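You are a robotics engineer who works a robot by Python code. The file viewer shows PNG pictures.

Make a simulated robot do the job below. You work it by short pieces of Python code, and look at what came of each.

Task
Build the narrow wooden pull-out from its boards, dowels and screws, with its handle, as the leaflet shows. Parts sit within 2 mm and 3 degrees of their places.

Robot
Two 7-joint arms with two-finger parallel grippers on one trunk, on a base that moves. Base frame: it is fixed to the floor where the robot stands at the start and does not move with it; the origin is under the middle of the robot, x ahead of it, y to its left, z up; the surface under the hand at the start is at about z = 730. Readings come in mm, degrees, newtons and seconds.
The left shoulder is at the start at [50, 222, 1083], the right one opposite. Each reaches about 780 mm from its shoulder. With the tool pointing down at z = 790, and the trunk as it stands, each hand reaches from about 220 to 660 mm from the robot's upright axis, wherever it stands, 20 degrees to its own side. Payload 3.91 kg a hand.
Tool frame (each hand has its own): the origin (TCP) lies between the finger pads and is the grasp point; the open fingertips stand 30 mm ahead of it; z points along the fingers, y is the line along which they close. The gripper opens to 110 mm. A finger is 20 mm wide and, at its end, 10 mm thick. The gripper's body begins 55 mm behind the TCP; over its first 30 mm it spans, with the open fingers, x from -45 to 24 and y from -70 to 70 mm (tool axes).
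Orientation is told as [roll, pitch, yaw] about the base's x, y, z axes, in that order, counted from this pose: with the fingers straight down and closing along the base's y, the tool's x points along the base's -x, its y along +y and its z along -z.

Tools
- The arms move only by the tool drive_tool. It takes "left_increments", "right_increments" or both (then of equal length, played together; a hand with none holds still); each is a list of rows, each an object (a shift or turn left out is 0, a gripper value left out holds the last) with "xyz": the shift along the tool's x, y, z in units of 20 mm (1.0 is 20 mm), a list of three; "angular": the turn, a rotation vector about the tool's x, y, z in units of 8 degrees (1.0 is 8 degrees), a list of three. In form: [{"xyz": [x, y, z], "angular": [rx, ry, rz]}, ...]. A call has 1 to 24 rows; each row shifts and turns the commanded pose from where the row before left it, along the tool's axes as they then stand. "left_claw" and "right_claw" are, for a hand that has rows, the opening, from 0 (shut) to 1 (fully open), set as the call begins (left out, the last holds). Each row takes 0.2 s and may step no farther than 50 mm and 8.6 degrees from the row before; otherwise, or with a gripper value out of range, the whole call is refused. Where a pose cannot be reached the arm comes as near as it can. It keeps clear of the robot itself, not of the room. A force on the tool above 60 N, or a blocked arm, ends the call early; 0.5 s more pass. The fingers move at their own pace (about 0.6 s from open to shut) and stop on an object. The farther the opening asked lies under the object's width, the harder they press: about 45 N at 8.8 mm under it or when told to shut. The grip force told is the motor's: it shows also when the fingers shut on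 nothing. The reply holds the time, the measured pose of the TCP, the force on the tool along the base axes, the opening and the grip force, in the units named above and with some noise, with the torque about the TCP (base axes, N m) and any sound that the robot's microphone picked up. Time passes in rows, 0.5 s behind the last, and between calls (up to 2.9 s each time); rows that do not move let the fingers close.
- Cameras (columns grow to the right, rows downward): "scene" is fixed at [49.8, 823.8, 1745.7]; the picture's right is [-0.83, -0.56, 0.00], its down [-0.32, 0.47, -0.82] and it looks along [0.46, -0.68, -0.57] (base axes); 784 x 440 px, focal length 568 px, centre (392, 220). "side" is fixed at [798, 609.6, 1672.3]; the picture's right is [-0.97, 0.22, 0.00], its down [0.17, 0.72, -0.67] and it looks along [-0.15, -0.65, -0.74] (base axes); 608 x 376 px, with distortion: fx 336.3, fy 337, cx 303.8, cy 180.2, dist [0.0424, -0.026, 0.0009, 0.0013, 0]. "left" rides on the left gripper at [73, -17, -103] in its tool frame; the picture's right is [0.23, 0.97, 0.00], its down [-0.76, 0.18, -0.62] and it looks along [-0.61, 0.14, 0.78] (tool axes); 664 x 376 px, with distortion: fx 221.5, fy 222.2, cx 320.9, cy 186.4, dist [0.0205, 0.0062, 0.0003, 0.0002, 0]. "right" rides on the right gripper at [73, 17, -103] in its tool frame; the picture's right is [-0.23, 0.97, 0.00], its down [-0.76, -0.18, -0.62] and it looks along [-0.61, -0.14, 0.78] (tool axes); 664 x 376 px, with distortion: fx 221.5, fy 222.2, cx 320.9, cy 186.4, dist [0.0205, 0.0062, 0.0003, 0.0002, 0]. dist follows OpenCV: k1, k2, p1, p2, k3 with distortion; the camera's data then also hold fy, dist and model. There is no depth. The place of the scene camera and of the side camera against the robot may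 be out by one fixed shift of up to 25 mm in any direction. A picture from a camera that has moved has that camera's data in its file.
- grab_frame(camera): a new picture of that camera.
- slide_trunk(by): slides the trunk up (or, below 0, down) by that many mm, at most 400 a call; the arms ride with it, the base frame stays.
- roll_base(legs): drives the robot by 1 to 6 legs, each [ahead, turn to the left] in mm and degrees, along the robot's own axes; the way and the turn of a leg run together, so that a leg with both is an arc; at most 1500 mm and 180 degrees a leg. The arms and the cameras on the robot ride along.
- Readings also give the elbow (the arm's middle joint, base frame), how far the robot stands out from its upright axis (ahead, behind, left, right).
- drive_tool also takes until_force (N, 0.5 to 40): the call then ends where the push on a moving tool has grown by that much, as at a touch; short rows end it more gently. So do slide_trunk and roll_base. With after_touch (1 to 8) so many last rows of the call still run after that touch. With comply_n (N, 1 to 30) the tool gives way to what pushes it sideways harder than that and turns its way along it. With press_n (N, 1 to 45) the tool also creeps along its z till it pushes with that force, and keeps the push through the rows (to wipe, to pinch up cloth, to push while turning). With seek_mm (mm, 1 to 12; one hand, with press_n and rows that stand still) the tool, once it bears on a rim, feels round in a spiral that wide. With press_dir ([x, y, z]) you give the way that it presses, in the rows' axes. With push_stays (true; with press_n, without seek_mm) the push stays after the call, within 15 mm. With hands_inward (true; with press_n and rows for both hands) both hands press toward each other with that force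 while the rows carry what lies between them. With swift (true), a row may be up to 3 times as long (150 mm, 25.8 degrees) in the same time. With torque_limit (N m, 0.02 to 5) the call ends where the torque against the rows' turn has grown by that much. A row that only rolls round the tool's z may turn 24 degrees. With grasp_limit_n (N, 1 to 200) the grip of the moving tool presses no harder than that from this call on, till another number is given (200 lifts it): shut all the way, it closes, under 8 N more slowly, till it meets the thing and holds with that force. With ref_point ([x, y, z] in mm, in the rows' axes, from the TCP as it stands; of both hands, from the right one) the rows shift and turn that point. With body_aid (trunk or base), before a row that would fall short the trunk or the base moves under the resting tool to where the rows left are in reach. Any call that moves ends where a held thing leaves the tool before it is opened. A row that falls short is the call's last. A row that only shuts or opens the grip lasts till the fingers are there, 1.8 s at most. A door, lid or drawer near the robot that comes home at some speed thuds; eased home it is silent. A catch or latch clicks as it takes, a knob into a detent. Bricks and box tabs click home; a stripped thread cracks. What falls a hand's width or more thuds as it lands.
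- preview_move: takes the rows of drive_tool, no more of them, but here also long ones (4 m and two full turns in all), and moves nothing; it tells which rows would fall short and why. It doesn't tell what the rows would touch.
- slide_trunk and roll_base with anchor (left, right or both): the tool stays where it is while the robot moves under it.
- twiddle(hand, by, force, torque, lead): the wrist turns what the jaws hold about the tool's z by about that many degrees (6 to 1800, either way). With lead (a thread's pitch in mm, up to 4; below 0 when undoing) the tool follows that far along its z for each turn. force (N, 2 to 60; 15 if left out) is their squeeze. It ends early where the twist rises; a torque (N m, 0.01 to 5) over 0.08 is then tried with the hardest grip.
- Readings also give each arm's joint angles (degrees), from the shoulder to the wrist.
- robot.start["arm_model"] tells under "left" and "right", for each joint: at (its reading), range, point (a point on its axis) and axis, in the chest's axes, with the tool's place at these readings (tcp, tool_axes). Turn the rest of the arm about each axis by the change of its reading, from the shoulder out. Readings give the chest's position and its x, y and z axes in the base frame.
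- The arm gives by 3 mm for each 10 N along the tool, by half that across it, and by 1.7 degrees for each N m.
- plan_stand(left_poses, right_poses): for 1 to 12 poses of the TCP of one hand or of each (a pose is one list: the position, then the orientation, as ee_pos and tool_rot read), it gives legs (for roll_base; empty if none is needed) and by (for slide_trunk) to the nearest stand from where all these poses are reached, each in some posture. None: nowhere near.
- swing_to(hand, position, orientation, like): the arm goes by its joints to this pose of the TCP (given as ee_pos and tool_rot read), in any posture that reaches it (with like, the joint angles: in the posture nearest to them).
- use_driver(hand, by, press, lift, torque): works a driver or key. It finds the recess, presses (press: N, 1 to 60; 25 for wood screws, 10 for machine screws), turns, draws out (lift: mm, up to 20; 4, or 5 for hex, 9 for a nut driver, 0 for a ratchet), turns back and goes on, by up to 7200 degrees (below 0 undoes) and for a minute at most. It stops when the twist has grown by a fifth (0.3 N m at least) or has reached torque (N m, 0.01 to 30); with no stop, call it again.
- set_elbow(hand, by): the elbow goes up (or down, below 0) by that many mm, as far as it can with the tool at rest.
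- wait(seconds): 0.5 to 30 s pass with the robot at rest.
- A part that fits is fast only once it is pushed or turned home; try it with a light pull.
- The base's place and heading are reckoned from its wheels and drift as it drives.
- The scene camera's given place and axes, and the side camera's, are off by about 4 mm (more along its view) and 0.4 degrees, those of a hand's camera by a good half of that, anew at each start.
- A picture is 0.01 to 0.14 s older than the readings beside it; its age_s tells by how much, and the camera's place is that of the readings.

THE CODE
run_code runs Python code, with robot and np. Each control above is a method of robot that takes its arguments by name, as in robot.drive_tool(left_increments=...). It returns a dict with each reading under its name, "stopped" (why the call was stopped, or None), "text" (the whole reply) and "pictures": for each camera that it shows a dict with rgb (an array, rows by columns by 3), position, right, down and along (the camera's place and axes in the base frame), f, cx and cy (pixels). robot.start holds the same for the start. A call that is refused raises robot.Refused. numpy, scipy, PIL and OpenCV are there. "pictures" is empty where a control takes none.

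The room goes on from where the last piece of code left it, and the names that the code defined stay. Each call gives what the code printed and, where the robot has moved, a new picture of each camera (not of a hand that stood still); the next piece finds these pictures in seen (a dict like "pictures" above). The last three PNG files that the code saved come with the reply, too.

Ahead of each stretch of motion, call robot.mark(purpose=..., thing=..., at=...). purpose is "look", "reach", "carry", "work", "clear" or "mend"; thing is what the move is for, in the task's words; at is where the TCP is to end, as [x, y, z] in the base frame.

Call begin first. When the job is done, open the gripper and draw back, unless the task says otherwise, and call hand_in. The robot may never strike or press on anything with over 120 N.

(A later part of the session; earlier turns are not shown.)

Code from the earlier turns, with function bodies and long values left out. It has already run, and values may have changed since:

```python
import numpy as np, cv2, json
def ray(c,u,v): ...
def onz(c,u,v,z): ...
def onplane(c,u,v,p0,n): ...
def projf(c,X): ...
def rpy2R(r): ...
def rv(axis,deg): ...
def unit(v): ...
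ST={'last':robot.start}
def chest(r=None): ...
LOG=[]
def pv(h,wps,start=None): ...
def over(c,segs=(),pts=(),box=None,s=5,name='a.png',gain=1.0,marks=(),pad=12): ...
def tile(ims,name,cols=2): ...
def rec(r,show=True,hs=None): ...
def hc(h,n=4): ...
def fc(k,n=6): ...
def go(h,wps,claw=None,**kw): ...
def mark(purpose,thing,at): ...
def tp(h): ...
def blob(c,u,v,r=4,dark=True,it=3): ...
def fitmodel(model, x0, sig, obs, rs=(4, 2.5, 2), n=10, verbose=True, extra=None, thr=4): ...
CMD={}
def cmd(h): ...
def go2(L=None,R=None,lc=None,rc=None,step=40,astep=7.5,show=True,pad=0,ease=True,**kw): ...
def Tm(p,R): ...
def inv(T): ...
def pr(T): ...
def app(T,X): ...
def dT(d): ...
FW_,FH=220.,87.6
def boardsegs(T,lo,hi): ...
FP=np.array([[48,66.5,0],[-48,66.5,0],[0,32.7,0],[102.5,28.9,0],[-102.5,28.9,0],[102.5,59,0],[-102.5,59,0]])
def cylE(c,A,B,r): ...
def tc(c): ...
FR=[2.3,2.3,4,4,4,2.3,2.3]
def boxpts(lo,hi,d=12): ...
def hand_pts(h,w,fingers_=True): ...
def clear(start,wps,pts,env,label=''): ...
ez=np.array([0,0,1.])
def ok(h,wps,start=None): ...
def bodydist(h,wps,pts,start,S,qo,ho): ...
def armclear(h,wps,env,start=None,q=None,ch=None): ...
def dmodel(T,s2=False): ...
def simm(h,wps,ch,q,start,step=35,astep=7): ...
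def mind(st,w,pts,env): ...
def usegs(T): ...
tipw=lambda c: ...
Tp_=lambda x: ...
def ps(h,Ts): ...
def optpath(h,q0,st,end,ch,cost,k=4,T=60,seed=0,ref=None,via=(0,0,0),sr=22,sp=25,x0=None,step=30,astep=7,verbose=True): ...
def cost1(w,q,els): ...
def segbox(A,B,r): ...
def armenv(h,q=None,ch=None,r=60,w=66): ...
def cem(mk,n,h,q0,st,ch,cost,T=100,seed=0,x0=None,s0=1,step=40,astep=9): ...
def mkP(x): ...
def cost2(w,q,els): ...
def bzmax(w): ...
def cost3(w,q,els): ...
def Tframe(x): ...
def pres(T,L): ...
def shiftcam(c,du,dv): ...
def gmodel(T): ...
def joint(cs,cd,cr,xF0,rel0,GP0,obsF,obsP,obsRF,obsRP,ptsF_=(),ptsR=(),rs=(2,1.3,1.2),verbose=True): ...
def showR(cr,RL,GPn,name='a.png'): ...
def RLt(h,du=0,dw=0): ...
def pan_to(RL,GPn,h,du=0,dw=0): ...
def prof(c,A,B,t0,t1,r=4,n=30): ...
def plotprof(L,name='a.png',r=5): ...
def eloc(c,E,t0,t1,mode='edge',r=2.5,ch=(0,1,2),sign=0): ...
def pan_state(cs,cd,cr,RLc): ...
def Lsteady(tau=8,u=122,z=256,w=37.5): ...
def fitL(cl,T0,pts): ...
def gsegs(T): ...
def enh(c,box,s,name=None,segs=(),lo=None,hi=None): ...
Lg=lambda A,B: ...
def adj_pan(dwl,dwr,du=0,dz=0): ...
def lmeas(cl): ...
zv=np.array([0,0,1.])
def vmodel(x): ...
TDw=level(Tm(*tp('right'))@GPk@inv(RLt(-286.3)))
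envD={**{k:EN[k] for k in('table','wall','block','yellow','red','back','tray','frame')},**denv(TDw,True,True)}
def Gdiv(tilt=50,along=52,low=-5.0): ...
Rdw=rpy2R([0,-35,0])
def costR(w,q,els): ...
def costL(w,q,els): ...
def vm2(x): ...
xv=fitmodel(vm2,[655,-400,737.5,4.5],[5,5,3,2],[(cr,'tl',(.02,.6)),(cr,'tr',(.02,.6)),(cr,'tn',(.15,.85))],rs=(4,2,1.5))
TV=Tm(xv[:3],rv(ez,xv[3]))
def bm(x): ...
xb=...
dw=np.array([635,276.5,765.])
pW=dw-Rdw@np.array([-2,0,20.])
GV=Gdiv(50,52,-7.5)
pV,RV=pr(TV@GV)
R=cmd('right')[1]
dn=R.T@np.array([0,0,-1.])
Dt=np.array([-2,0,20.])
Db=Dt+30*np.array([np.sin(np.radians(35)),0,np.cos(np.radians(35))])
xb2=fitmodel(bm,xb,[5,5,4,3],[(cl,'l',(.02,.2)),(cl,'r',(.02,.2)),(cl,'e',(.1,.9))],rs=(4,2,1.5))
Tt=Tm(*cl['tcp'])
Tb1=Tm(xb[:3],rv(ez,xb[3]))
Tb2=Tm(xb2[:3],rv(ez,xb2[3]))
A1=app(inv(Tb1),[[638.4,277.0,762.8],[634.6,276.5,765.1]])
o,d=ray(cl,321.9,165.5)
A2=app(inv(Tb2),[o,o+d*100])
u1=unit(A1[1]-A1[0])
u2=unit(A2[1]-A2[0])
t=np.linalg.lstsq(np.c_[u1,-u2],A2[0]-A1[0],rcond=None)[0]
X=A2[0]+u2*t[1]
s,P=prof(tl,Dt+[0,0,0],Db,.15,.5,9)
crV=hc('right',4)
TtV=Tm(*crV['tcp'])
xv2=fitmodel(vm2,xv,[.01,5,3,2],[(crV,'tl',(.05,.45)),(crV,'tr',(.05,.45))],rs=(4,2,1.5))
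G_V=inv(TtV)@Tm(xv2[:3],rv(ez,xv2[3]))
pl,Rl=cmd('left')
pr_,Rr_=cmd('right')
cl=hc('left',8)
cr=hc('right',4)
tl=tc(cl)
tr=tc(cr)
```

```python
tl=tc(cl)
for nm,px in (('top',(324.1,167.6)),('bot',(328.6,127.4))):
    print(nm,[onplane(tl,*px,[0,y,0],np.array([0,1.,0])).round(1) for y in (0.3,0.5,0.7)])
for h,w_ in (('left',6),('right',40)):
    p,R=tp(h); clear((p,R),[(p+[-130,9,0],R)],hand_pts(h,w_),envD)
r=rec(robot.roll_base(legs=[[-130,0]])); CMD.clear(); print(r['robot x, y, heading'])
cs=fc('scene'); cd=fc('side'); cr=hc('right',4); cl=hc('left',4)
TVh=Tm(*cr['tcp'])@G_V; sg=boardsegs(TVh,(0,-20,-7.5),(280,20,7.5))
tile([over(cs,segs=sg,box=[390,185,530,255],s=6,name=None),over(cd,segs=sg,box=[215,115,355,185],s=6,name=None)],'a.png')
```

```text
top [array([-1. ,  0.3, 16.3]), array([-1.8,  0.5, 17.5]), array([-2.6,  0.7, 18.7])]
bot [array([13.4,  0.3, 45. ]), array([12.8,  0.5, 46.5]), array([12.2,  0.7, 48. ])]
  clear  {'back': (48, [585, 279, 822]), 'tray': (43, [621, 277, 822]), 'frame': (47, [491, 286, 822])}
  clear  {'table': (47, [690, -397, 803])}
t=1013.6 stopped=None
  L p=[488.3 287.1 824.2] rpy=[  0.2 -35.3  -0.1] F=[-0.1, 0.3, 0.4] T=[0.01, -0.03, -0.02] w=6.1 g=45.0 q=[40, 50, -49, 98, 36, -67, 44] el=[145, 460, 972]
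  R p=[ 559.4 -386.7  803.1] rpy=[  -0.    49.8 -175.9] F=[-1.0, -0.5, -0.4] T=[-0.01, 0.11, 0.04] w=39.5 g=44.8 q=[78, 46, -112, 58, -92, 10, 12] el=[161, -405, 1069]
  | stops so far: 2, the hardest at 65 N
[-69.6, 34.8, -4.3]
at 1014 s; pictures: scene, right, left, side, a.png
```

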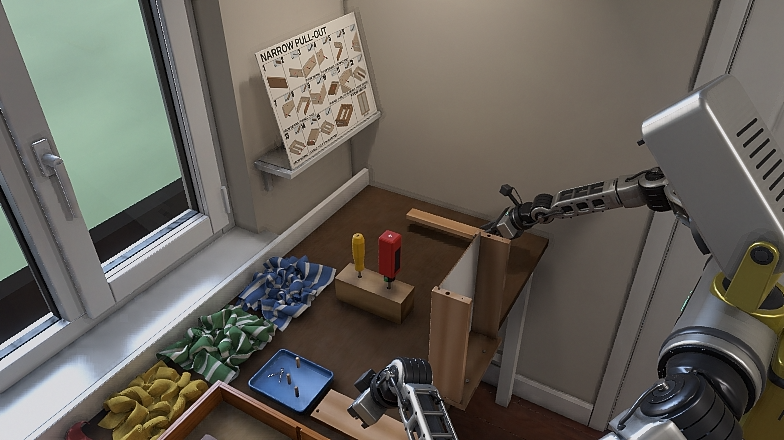

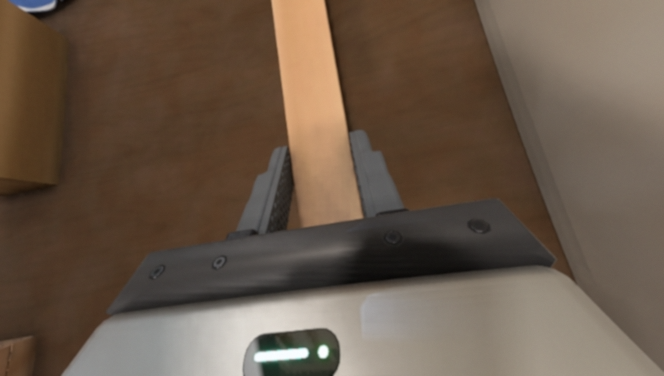

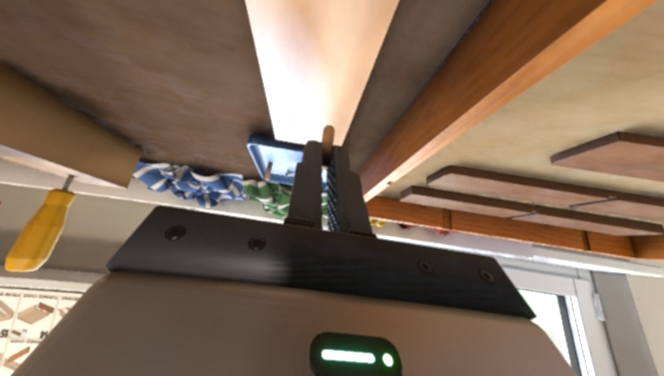

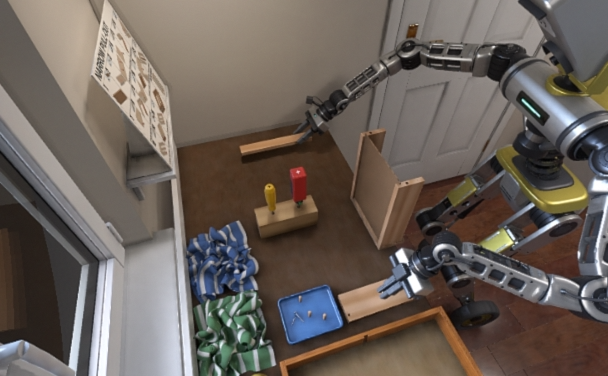

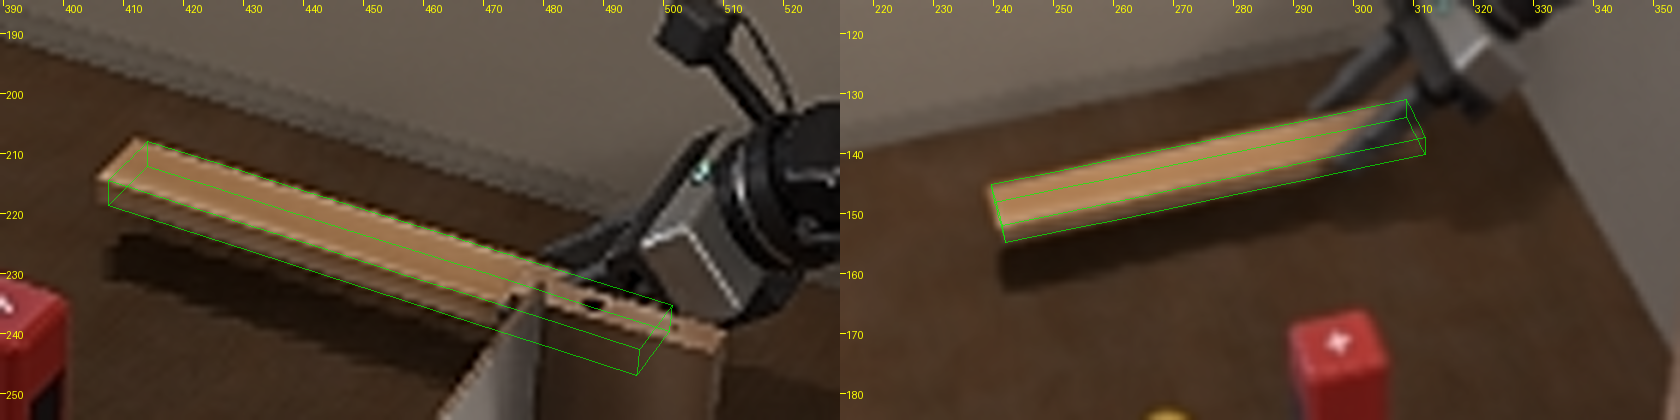

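```python
Db=np.array([13.2,0.4,45.5]); Dax=np.array([np.sin(np.radians(35)),0,np.cos(np.radians(35))]); Dt=Db-30*Dax
chN=chest(); qR=np.array(ST['last']['right_joint angles']); qL=np.array(ST['last']['left_joint angles']); stR=tp('right'); stL=tp('left')
def Tdiv(T,u,w,h): return T@Tm(np.array([u,w,280.+h]),np.array([[0,0,-1.],[0,-1,0],[-1,0,0]]))
yawD=np.degrees(np.arctan2(TDw[1,0],TDw[0,0])); Rin=rpy2R([0,-35,yawD-90])
hovL=(app(TDw,[0,32.7,16])-Rin@Db,Rin)
wL=[(np.array([390,240,824.]),Rin),(np.array([322,175,820.]),Rin),(np.array([318,70,815.]),Rin),(np.array([345,18,810.]),Rin),hovL]
q,e,mm,els=simm('left',wL,chN,qL,stL); print(q.round(),e,mm,els[-1].round()); print(pv('left',wL+[(hovL[0]-[0,0,28],Rin)],stL))
LP=np.vstack([hand_pts('left',6),[Db]]); clear(stL,wL+[(hovL[0]-[0,0,26],Rin)],LP,envD); armclear('left',wL+[(hovL[0]-[0,0,26],Rin)],envD)
VP=app(G_V,boxpts((0,-20,-7.5),(280,20,7.5),15)); RP=np.vstack([VP,hand_pts('right',40)])
waitR=pr(Tdiv(TDw,-185,112,52)@inv(G_V)); hoR=pr(Tdiv(TDw,0,56,50)@inv(G_V)); midR=pr(Tdiv(TDw,-45,110,52)@inv(G_V)); print(waitR[0],hoR[0])
envR={k:envD[k] for k in('table','wall','side2','front','panel')}
def costR(w,q,els):
    q2,e,mm,_=simm('right',[midR,hoR],chN,q,waitR); return max(0,25-mind(stR,w,RP[::4],envR))*8+max(0,15-mm)*4+e*10+max(0,-450-els[:,1].min())*2
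oR=optpath('right',qR,stR,waitR,chN,costR,k=5,T=80,via=(0,-30,50),sr=15,sp=25)
clear(stR,oR['w']+[midR,hoR],RP,envD); print(pv('right',oR['w']+[midR,hoR],stR)); print(simm('right',[midR,hoR],chN,oR['q'],waitR)[:3])
print(bodydist('right',oR['w'],VP,stR,chN,q,'left'))
```

```text
[ 40.  10. -64.  97.   7. -95.  72.] 0.01262396029695085 10.483548709483898 [194. 272. 902.]
every row is in reach
  clear  {'table': (5, [398, 15, 779]), 'back': (34, [373, 224, 823]), 'frame': (47, [488, 287, 824]), 'front': (-5, [398, 15, 779]), 'handle': (28, [398, 15, 779]), 'side1': (8, [348, 199, 822]), 'side2': (25, [398, 15, 805]), 'panel': (10, [398, 15, 805])}
  arm axis {'side1': 104, 'side2': 125, 'panel': 144} [ 39.  10. -66.  94.   6. -91.  73.] [187. 273. 895.]
[ 351.09 -199.93 1040.66] [ 391.59  -10.93 1038.66]
opt 504 193 (119, 367) [ 110.   60. -104.   95.  -43.   75.  111.] 0.0 30 [ 102. -449. 1173.] ymin -449.0
  clear  {'table': (35, [487, -327, 885]), 'front': (50, [392, -11, 1039]), 'side2': (4, [344, -95, 1041]), 'panel': (5, [392, -11, 1039])}
every row is in reach
(array([ 107.29,   30.89, -102.98,   88.31,  -44.25,   59.3 ,  126.76]), np.float64(0.0030621549818870067), np.float64(40.7993439275716))
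{'upper': 460, 'fore': 178, 'hand': 177, 'trunk': 449, 'head': 424}
at 1014 s; pictures: scene, side
```

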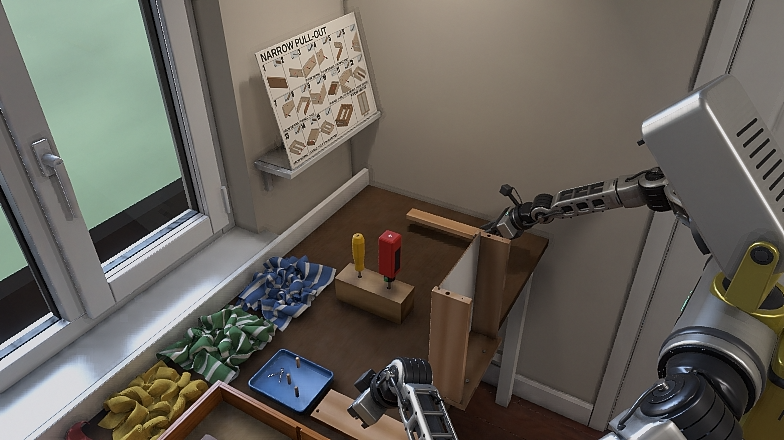

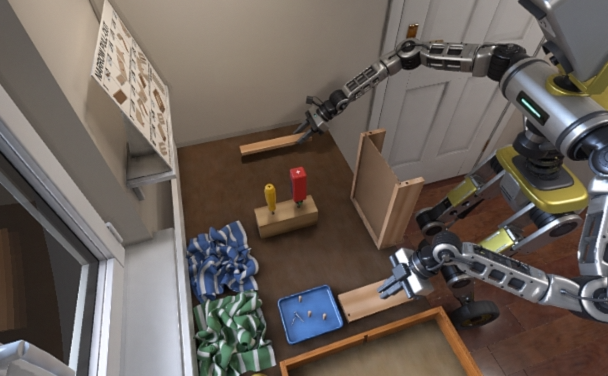

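```python
wL=[(np.array([400,262,826.]),Rin),(np.array([312,215,822.]),Rin),(np.array([300,140,818.]),Rin),(np.array([312,55,814.]),Rin),(np.array([350,16,810.]),Rin),hovL]
clear(stL,wL,LP,envD); clear(stR,oR['w'],RP,envD)
assert ok('left',wL,stL) and ok('right',oR['w'],stR)
CMD['left']=stL; CMD['right']=stR
mark('carry','dowel',hovL[0]-[0,0,26])
r=go2(L=wL,R=oR['w'],step=26,astep=6)
cl=hc('left',8)
over(cl,segs=usegs(TDw)+[app(TDw,[[-95,12.7,0],[95,12.7,0]])],pts=[app(TDw,FP[2])],box=[100,0,564,240],s=3,name='a.png',gain=1.3)
```

```text
clear  {'table': (31, [398, 15, 805]), 'back': (35, [488, 287, 824]), 'frame': (47, [488, 287, 824]), 'front': (16, [398, 15, 805]), 'handle': (34, [379, 15, 807]), 'side1': (22, [360, 16, 809]), 'side2': (25, [398, 15, 805]), 'panel': (10, [398, 15, 805])}
  clear  {'table': (35, [487, -327, 885])}
t=1018.7 stopped=None
  L p=[398.8  15.1 806.9] rpy=[ -0.1 -35.1   4.9] F=[-0.4, -0.3, -0.7] T=[0.0, 0.01, 0.01] w=6.1 g=45.0 q=[40, 10, -63, 97, 7, -95, 71] el=[191, 272, 900]
  R p=[ 351.4 -199.6 1041. ] rpy=[ -0.2 -40.   95.1] F=[0.5, 0.0, 0.0] T=[-0.02, 0.0, -0.02] w=39.5 g=44.9 q=[107, 60, -101, 96, -45, 76, 112] el=[104, -450, 1165]
  | stops so far: 2, the hardest at 65 N
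  err left [-0.49 -0.06 -2.08] 0.13
  err right [-0.27 -0.31 -0.37] 0.19
at 1019 s; pictures: scene, right, left, side, a.png
```

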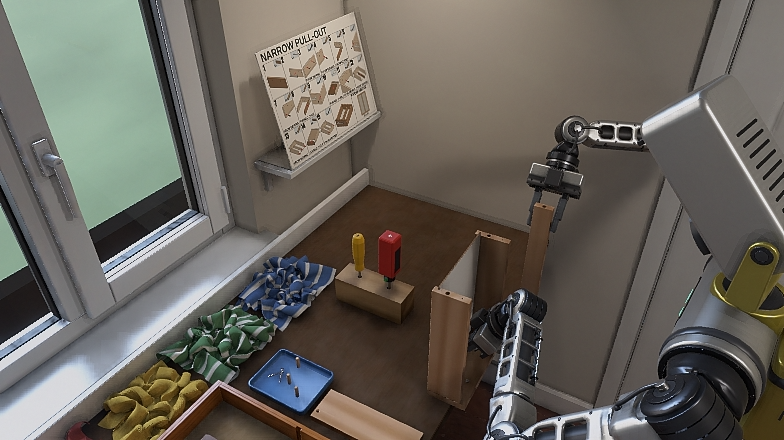

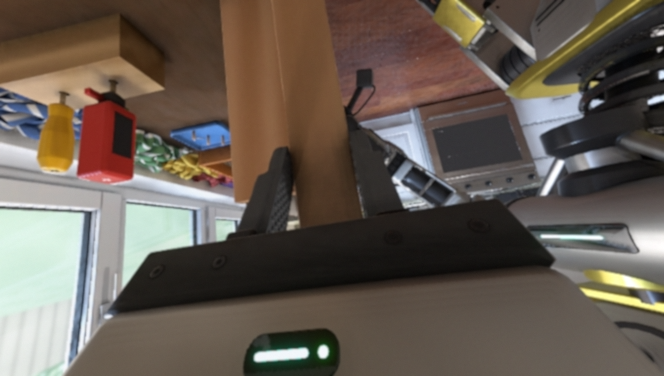

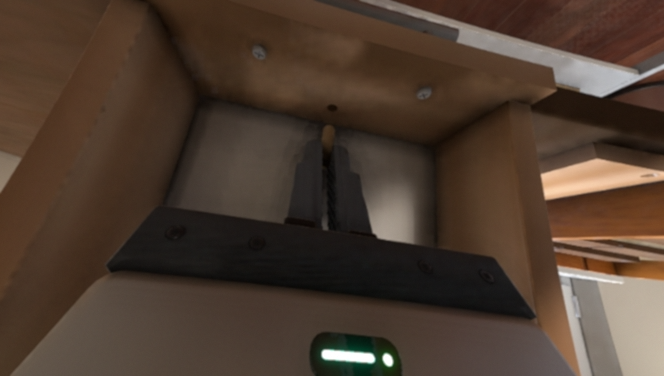

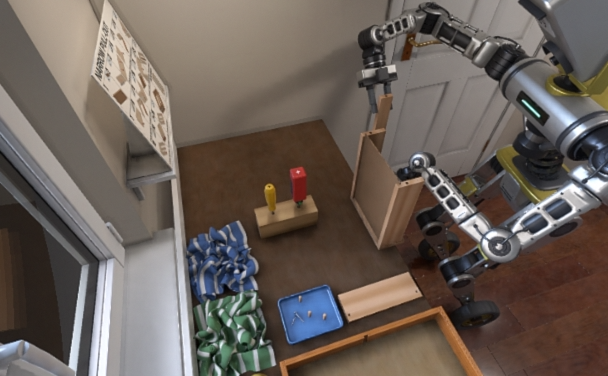

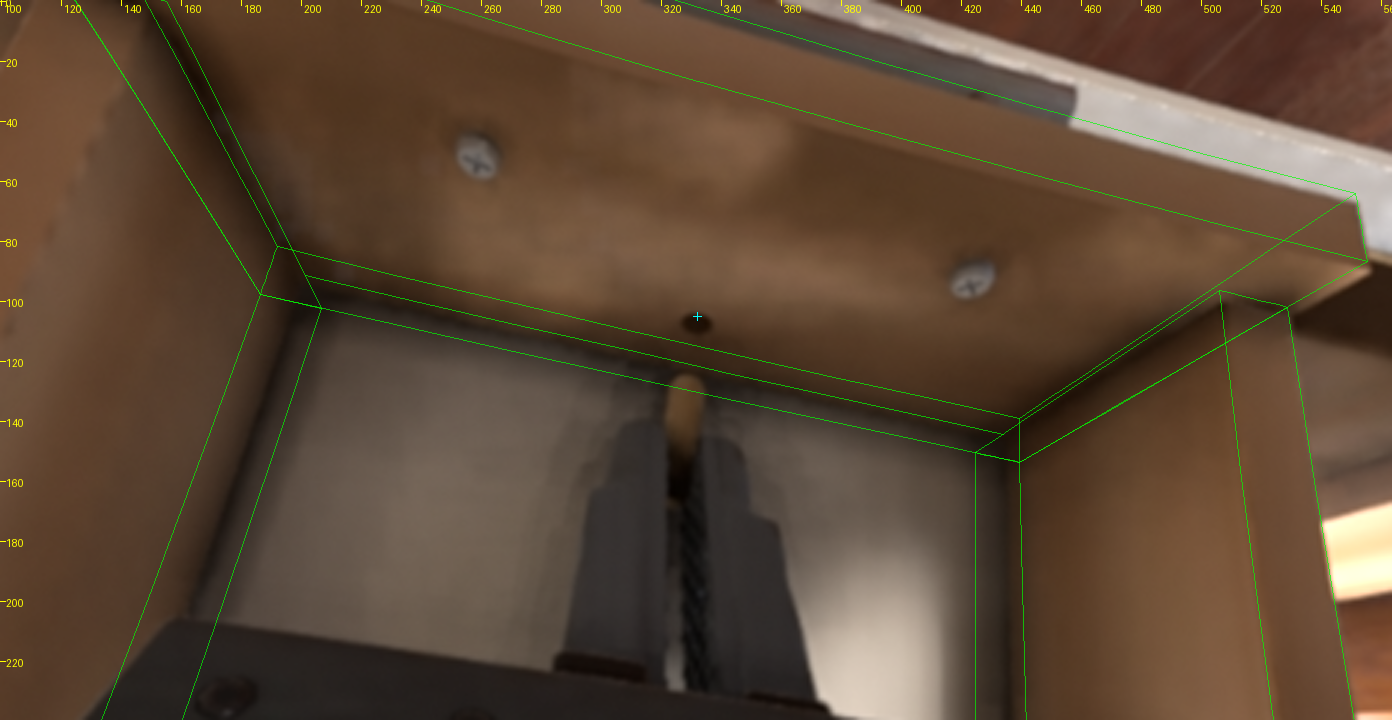

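```python
print(FP.round(2).tolist(),FH,FR)
def fit_in(cl,T0,hole=None,obs=None,sig=(4,4,4,.4,.4,1.5),heads=True):
    hb=[blob(cl,*projf(cl,app(T0,FP[i]+[0,0,2.5]))[0],10,dark=False) for i in (0,1)] if heads else []
    P=[FP[i]+[0,0,2.0] for i in (0,1)] if heads else []; wt=[1.2,1.2] if heads else []
    if hole is not None: P.append(FP[2]); hb.append(blob(cl,*hole,7)); wt.append(.12)
    P=np.array(P); hb=np.array(hb); wt=np.array(wt)[:,None]
    obs=obs or [('fu10',(.6,.98)),('fu11',(.5,.98)),('fw11',(.87,.98)),('az11',(.02,.28)),('az01',(.02,.25)),('bz11',(.02,.3)),('bz01',(.06,.3))]
    x=fitmodel(lambda x:dmodel(T0@dT(x)),np.zeros(6),sig,[(cl,k,t) for k,t in obs],rs=(6,3,2),thr=1.2,extra=(lambda x:((projf(cl,app(T0@dT(x),P))-hb)/wt).ravel()) if len(P) else None)
    T=T0@dT(x)
    if len(P): print('pts',(projf(cl,app(T,P))-hb).round(2).tolist())
    return T
TD1=fit_in(cl,TDw,(331.8,107.3)); print(TD1.round(3))
over(cl,segs=usegs(TD1),pts=[app(TD1,FP[2])],box=[0,0,664,260],s=2.5,name='a.png',gain=1.6)
Tt=Tm(*cl['tcp']); print('dowel end in frame',app(inv(TD1)@Tt,Db),'axis',(inv(TD1)@Tt)[:3,:3]@Dax)
```

```text
[[48.0, 66.3, 0.0], [-48.0, 66.3, 0.0], [0.0, 32.7, 0.0], [102.5, 29.05, 0.0], [-102.5, 29.05, 0.0], [102.5, 59.1, 0.0], [-102.5, 59.1, 0.0]] 87.6 [2.3, 2.3, 4, 4, 4, 2.3, 2.3]
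fit [-0.01  0.4   2.38  0.18  0.06 -0.08] [('fu10', 10, 0.28, 0.08), ('fu11', 9, -0.02, 0.31), ('fw11', 10, -0.01, 0.05), ('az11', 9, -0.02, 0.72), ('az01', 9, -0.19, 0.94), ('bz11', 6, 0.8, 0.51), ('bz01', 10, -0.36, 0.68)]
pts [[-1.29, 0.84], [0.46, -0.05], [-0.13, 0.22]]
[[ -0.08  -1.     0.   445.71]
 [  1.    -0.08   0.    19.37]
 [ -0.     0.     1.   746.38]
 [  0.     0.     0.     1.  ]]
dowel end in frame [-0.1  31.8  15.62] axis [-0. -0. -1.]
at 1019 s; pictures: a.png
```

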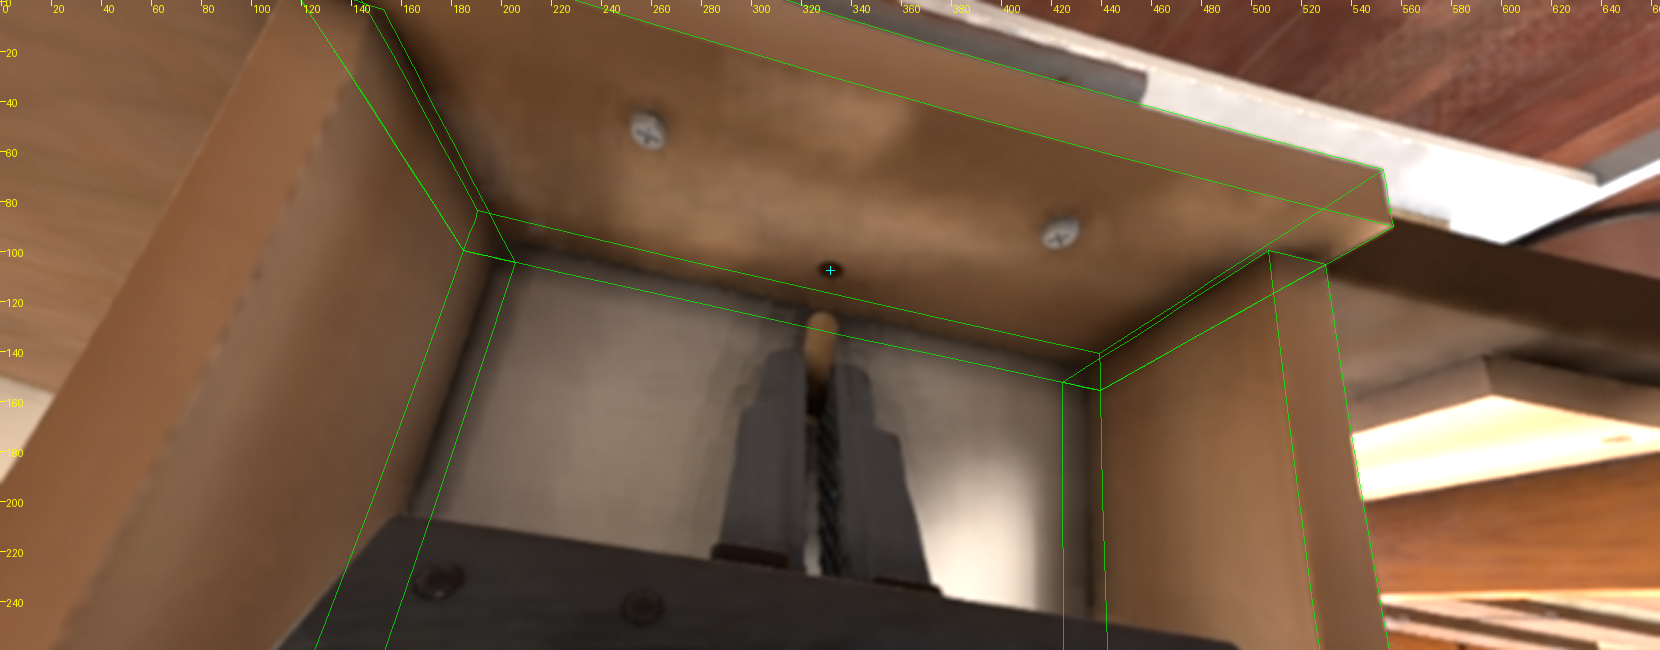

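```python
Uf=TD1[:3,:3]; p,R=cmd('left'); d=Uf@np.array([0.1,0.9,0]); z0=tp('left')[0][2]
mark('work','dowel',p+d-[0,0,26])
r=go('left',[(p+d-[0,0,9],R),(p+d-[0,0,27],R)],step=3,until_force=6,ease=False)
cl=hc('left',8); print(z0-tp('left')[0][2])
TD2=fit_in(cl,TD1,None); Tt=Tm(*cl['tcp']); print('dowel end in frame',app(inv(TD2)@Tt,Db))
th=np.linspace(0,2*np.pi,25); ring=lambda T,c,r_:app(T,np.array(c)+r_*np.c_[np.cos(th),np.sin(th),0*th])
tile([enh(cl,[308,108,350,150],18),enh(cl,[308,108,350,150],18,segs=[ring(TD2,FP[2],4)])],'a.png')
```

```text
t=1021.0 stopped=stopped in row 9 (left hand): the force on the tool changed by as much as was asked; the commanded pose now lies on the row's line, as far along as the tool got
  L p=[397.1  14.4 788.7] rpy=[ -0.1 -35.    4.8] F=[0.1, 0.0, 1.1] T=[-0.05, 0.0, -0.01] w=6.1 g=44.7 q=[38, 10, -64, 96, 5, -93, 71] el=[186, 272, 895]
  | stops so far: 2, the hardest at 65 N | stopped in row 9 (left hand): the force on the tool changed by as much as was asked; the commanded pose now lies on the row's line, as far along as the tool got
  err left [  0.33   0.68 -10.84] 0.08
18.241419847281577
fit [-0.87 -0.37 -1.89 -0.03 -0.08  0.05] [('fu10', 10, -0.03, 0.35), ('fu11', 10, -0.14, 0.17), ('fw11', 10, 0.11, 0.13), ('az11', 10, 0.44, 0.48), ('az01', 8, -0.62, 1.07), ('bz11', 4, 0.77, 0.68), ('bz01', 9, -0.25, 0.6)]
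pts [[-1.55, -0.05], [0.48, -0.39]]
dowel end in frame [ 0.24 33.95 -0.73]
at 1021 s; pictures: scene, left, side, a.png
```

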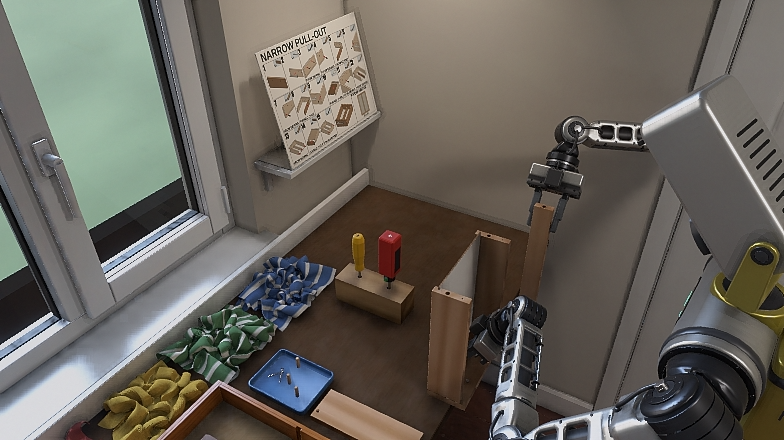

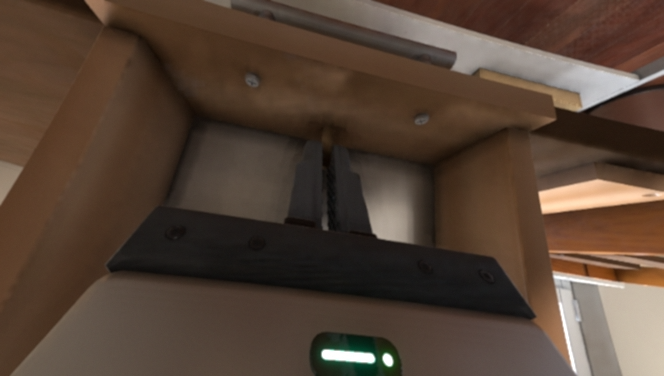

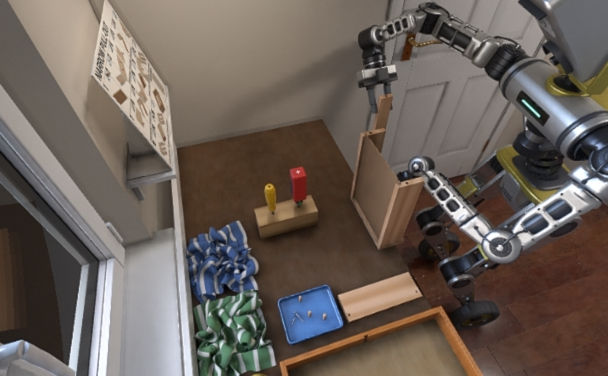

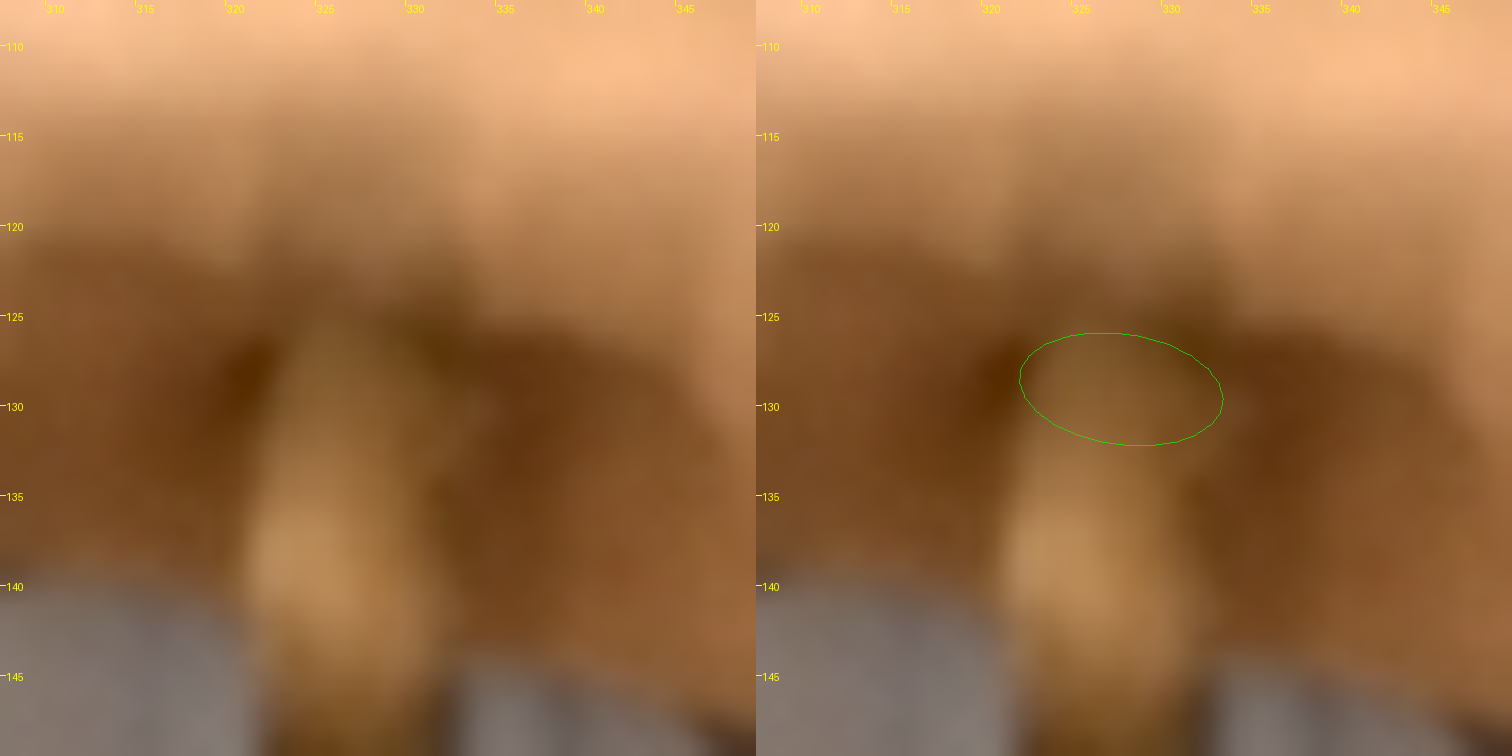

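```python
p,R=tp('left'); z1=p[2]; TtA=Tm(p,R)
r=rec(robot.drive_tool(left_increments=[{'xyz':[0,0,0]}]*7,press_n=30,press_dir=(R.T@-zv).tolist()),True,['left']); CMD.pop('left',None)
cl=hc('left',8); print(z1-tp('left')[0][2])
TD3=fit_in(cl,TD2,None); Tt=Tm(*cl['tcp']); print('dowel end in frame',app(inv(TD3)@Tt,Db))
tile([enh(cl,[305,115,355,180],13),enh(cl,[305,115,355,180],13,segs=[ring(TD3,FP[2],4),ring(TD3,FP[2]+[0,0,20],4)])],'a.png')
```

```text
t=1022.6 stopped=None
  L p=[400.3  13.4 785.6] rpy=[ -0.2 -36.9   5.1] F=[2.4, 4.9, 29.0] T=[0.23, -0.33, 0.06] w=6.2 g=45.4 q=[38, 10, -64, 94, 3, -91, 72] el=[184, 268, 889]
  | stops so far: 2, the hardest at 65 N
3.038779397019539
fit [-1.02 -0.36  1.29 -0.19 -0.3   0.28] [('fu10', 9, -0.0, 0.2), ('fu11', 10, -0.13, 0.09), ('fw11', 9, 0.15, 0.14), ('az11', 10, 0.12, 0.57), ('az01', 5, -0.07, 0.86), ('bz11', 5, 0.67, 0.66), ('bz01', 8, -0.18, 0.64)]
pts [[-1.7, -0.29], [-0.18, -0.12]]
dowel end in frame [ 0.1  29.67 -4.42]
at 1023 s; pictures: scene, left, side, a.png
```

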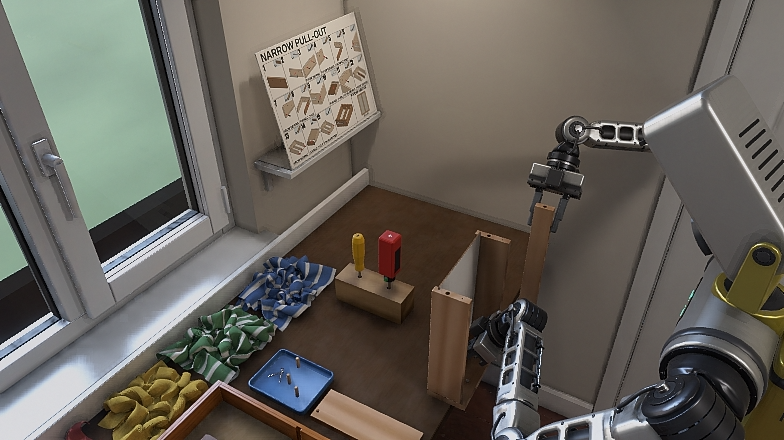

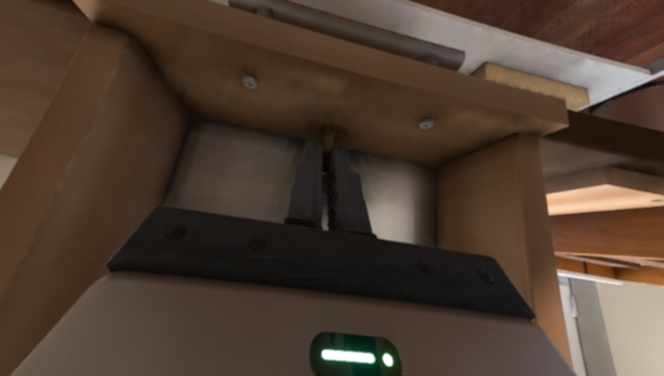

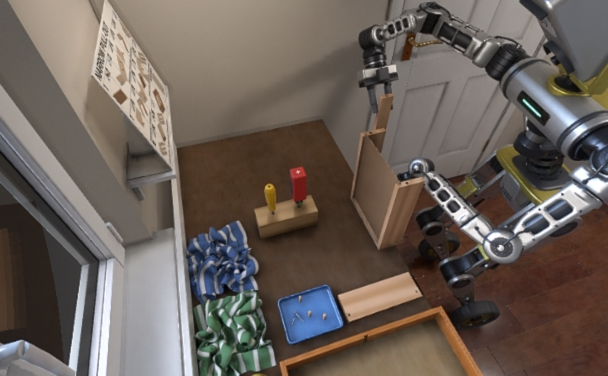

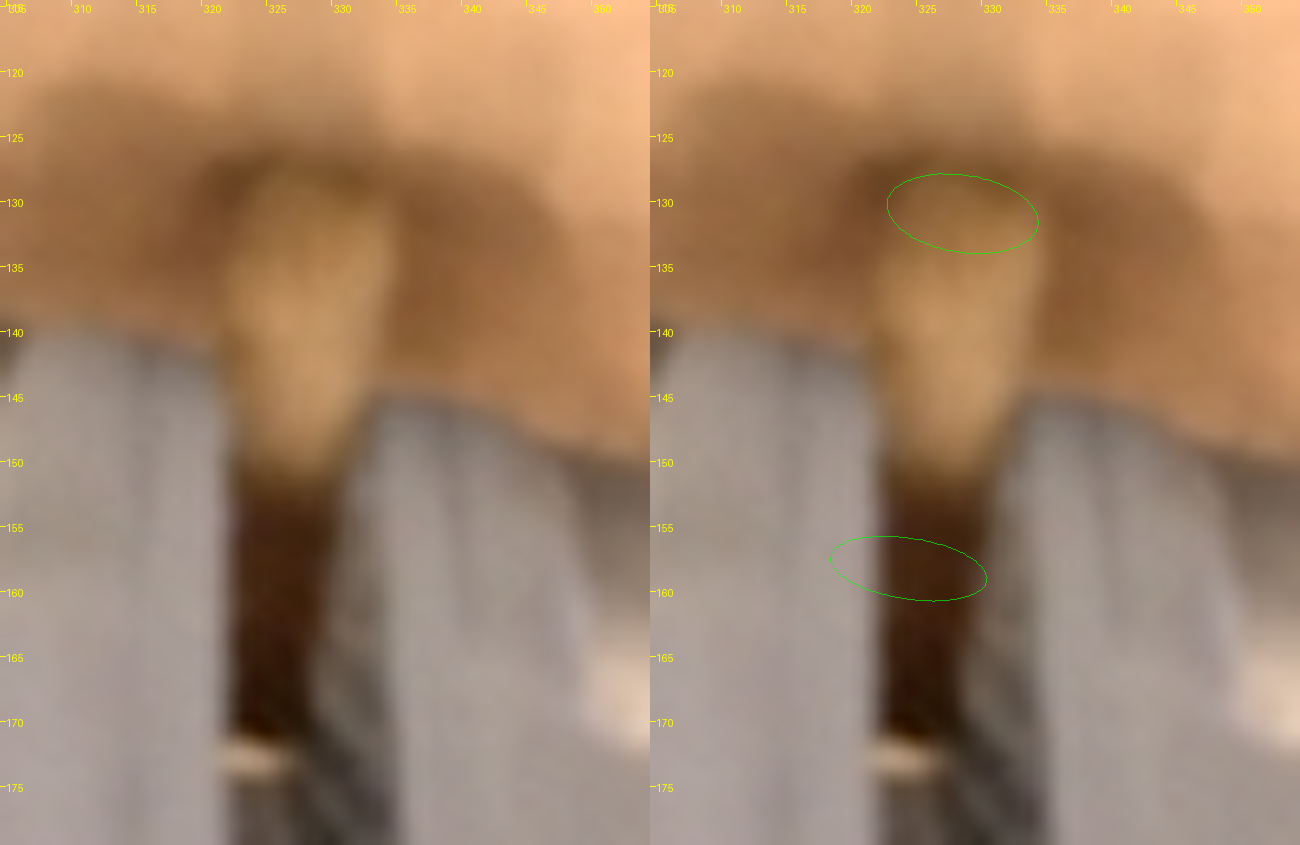

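```python
cl=hc('left',16); cs=fc('scene',8)
TD3=fit_in(cl,TD3,None); Tt=Tm(*cl['tcp'])
def on_frame(c,T,u,v,z=0): return app(inv(T),onplane(c,u,v,app(T,[0,0,z]),T[:3,2]))
for v in (125.8,126.5,127.3): print('near rim',v,on_frame(cl,TD3,329.0,v))
for z in (28.5,29,29.5,30): print('top',z,on_frame(cl,TD3,324.2,173.0,z))
tile([enh(cl,[312,116,346,142],26,lo=15,hi=100),enh(cl,[312,158,346,184],26,lo=10,hi=110)],'a.png')
u,v=projf(cs,app(TD3,FP[2]))[0].astype(int); over(cs,box=[u-40,v-50,u+40,v+30],s=10,name='b.png',gain=1.8)
```

```text
fit [ 0.01 -0.17  0.01 -0.13 -0.19  0.2 ] [('fu10', 10, -0.08, 0.3), ('fu11', 10, -0.06, 0.09), ('fw11', 9, 0.13, 0.16), ('az11', 10, 0.2, 0.54), ('az01', 5, -0.21, 0.86), ('bz11', 4, 0.96, 0.72), ('bz01', 7, -0.25, 0.12)]
pts [[-2.08, -0.36], [-0.41, -0.29]]
near rim 125.8 [-0.97 39.38 -0.  ]
near rim 126.5 [-0.79 38.54  0.  ]
near rim 127.3 [-0.58 37.57  0.  ]
top 28.5 [ 2.16 28.39 28.5 ]
top 29 [ 1.95 29.85 29.  ]
top 29.5 [ 1.74 31.31 29.5 ]
top 30 [ 1.53 32.77 30.  ]
at 1023 s; pictures: a.png, b.png
```

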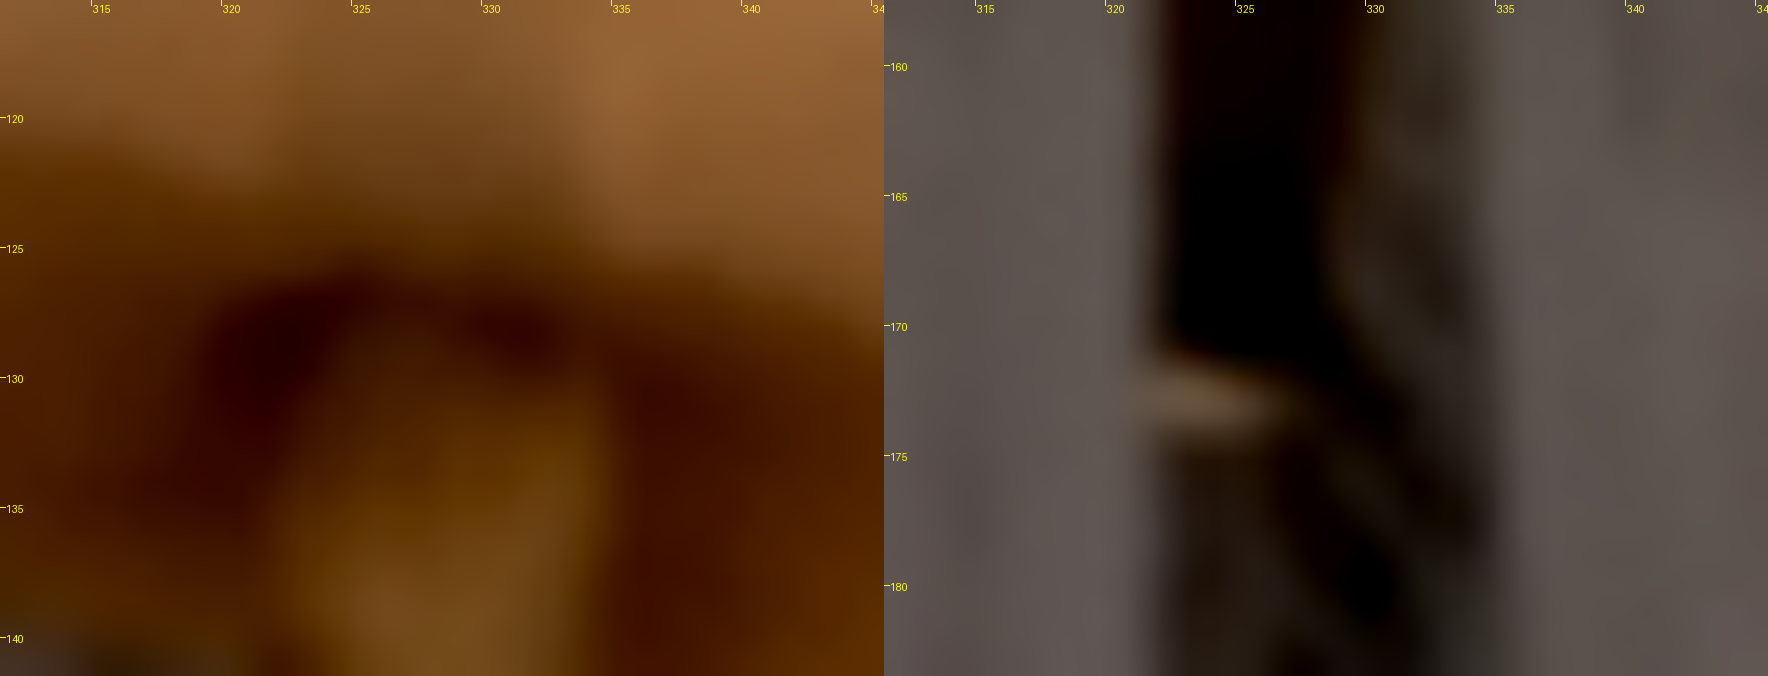

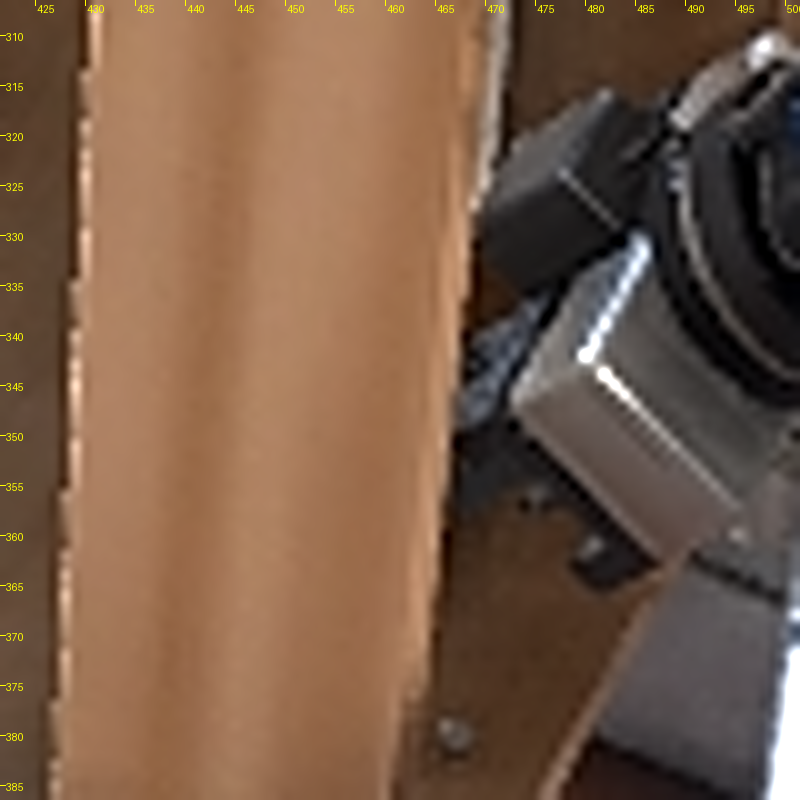

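```python
import inspect
print(FP, Rin, Db, Dax, Dt)
cl=hc('left',6); cr=hc('right',4); cs=fc('scene'); cd=fc('side')
over(cl,box=(0,0,664,376),s=2,name='a.png')
tile([over(cs,box=(0,0,784,440),s=1.3),over(cd,box=(0,0,608,376),s=1.5)],'b.png',cols=1)
over(cr,box=(0,0,664,376),s=2,name='c.png')
```

```text
[[  48.     66.3     0.  ]
 [ -48.     66.3     0.  ]
 [   0.     32.7     0.  ]
 [ 102.5    29.05    0.  ]
 [-102.5    29.05    0.  ]
 [ 102.5    59.1     0.  ]
 [-102.5    59.1     0.  ]] [[-0.82 -0.08  0.57]
 [-0.07  1.    0.05]
 [-0.57  0.   -0.82]] [13.2  0.4 45.5] [0.57 0.   0.82] [-4.01  0.4  20.93]
at 1023 s; pictures: a.png, b.png, c.png
```

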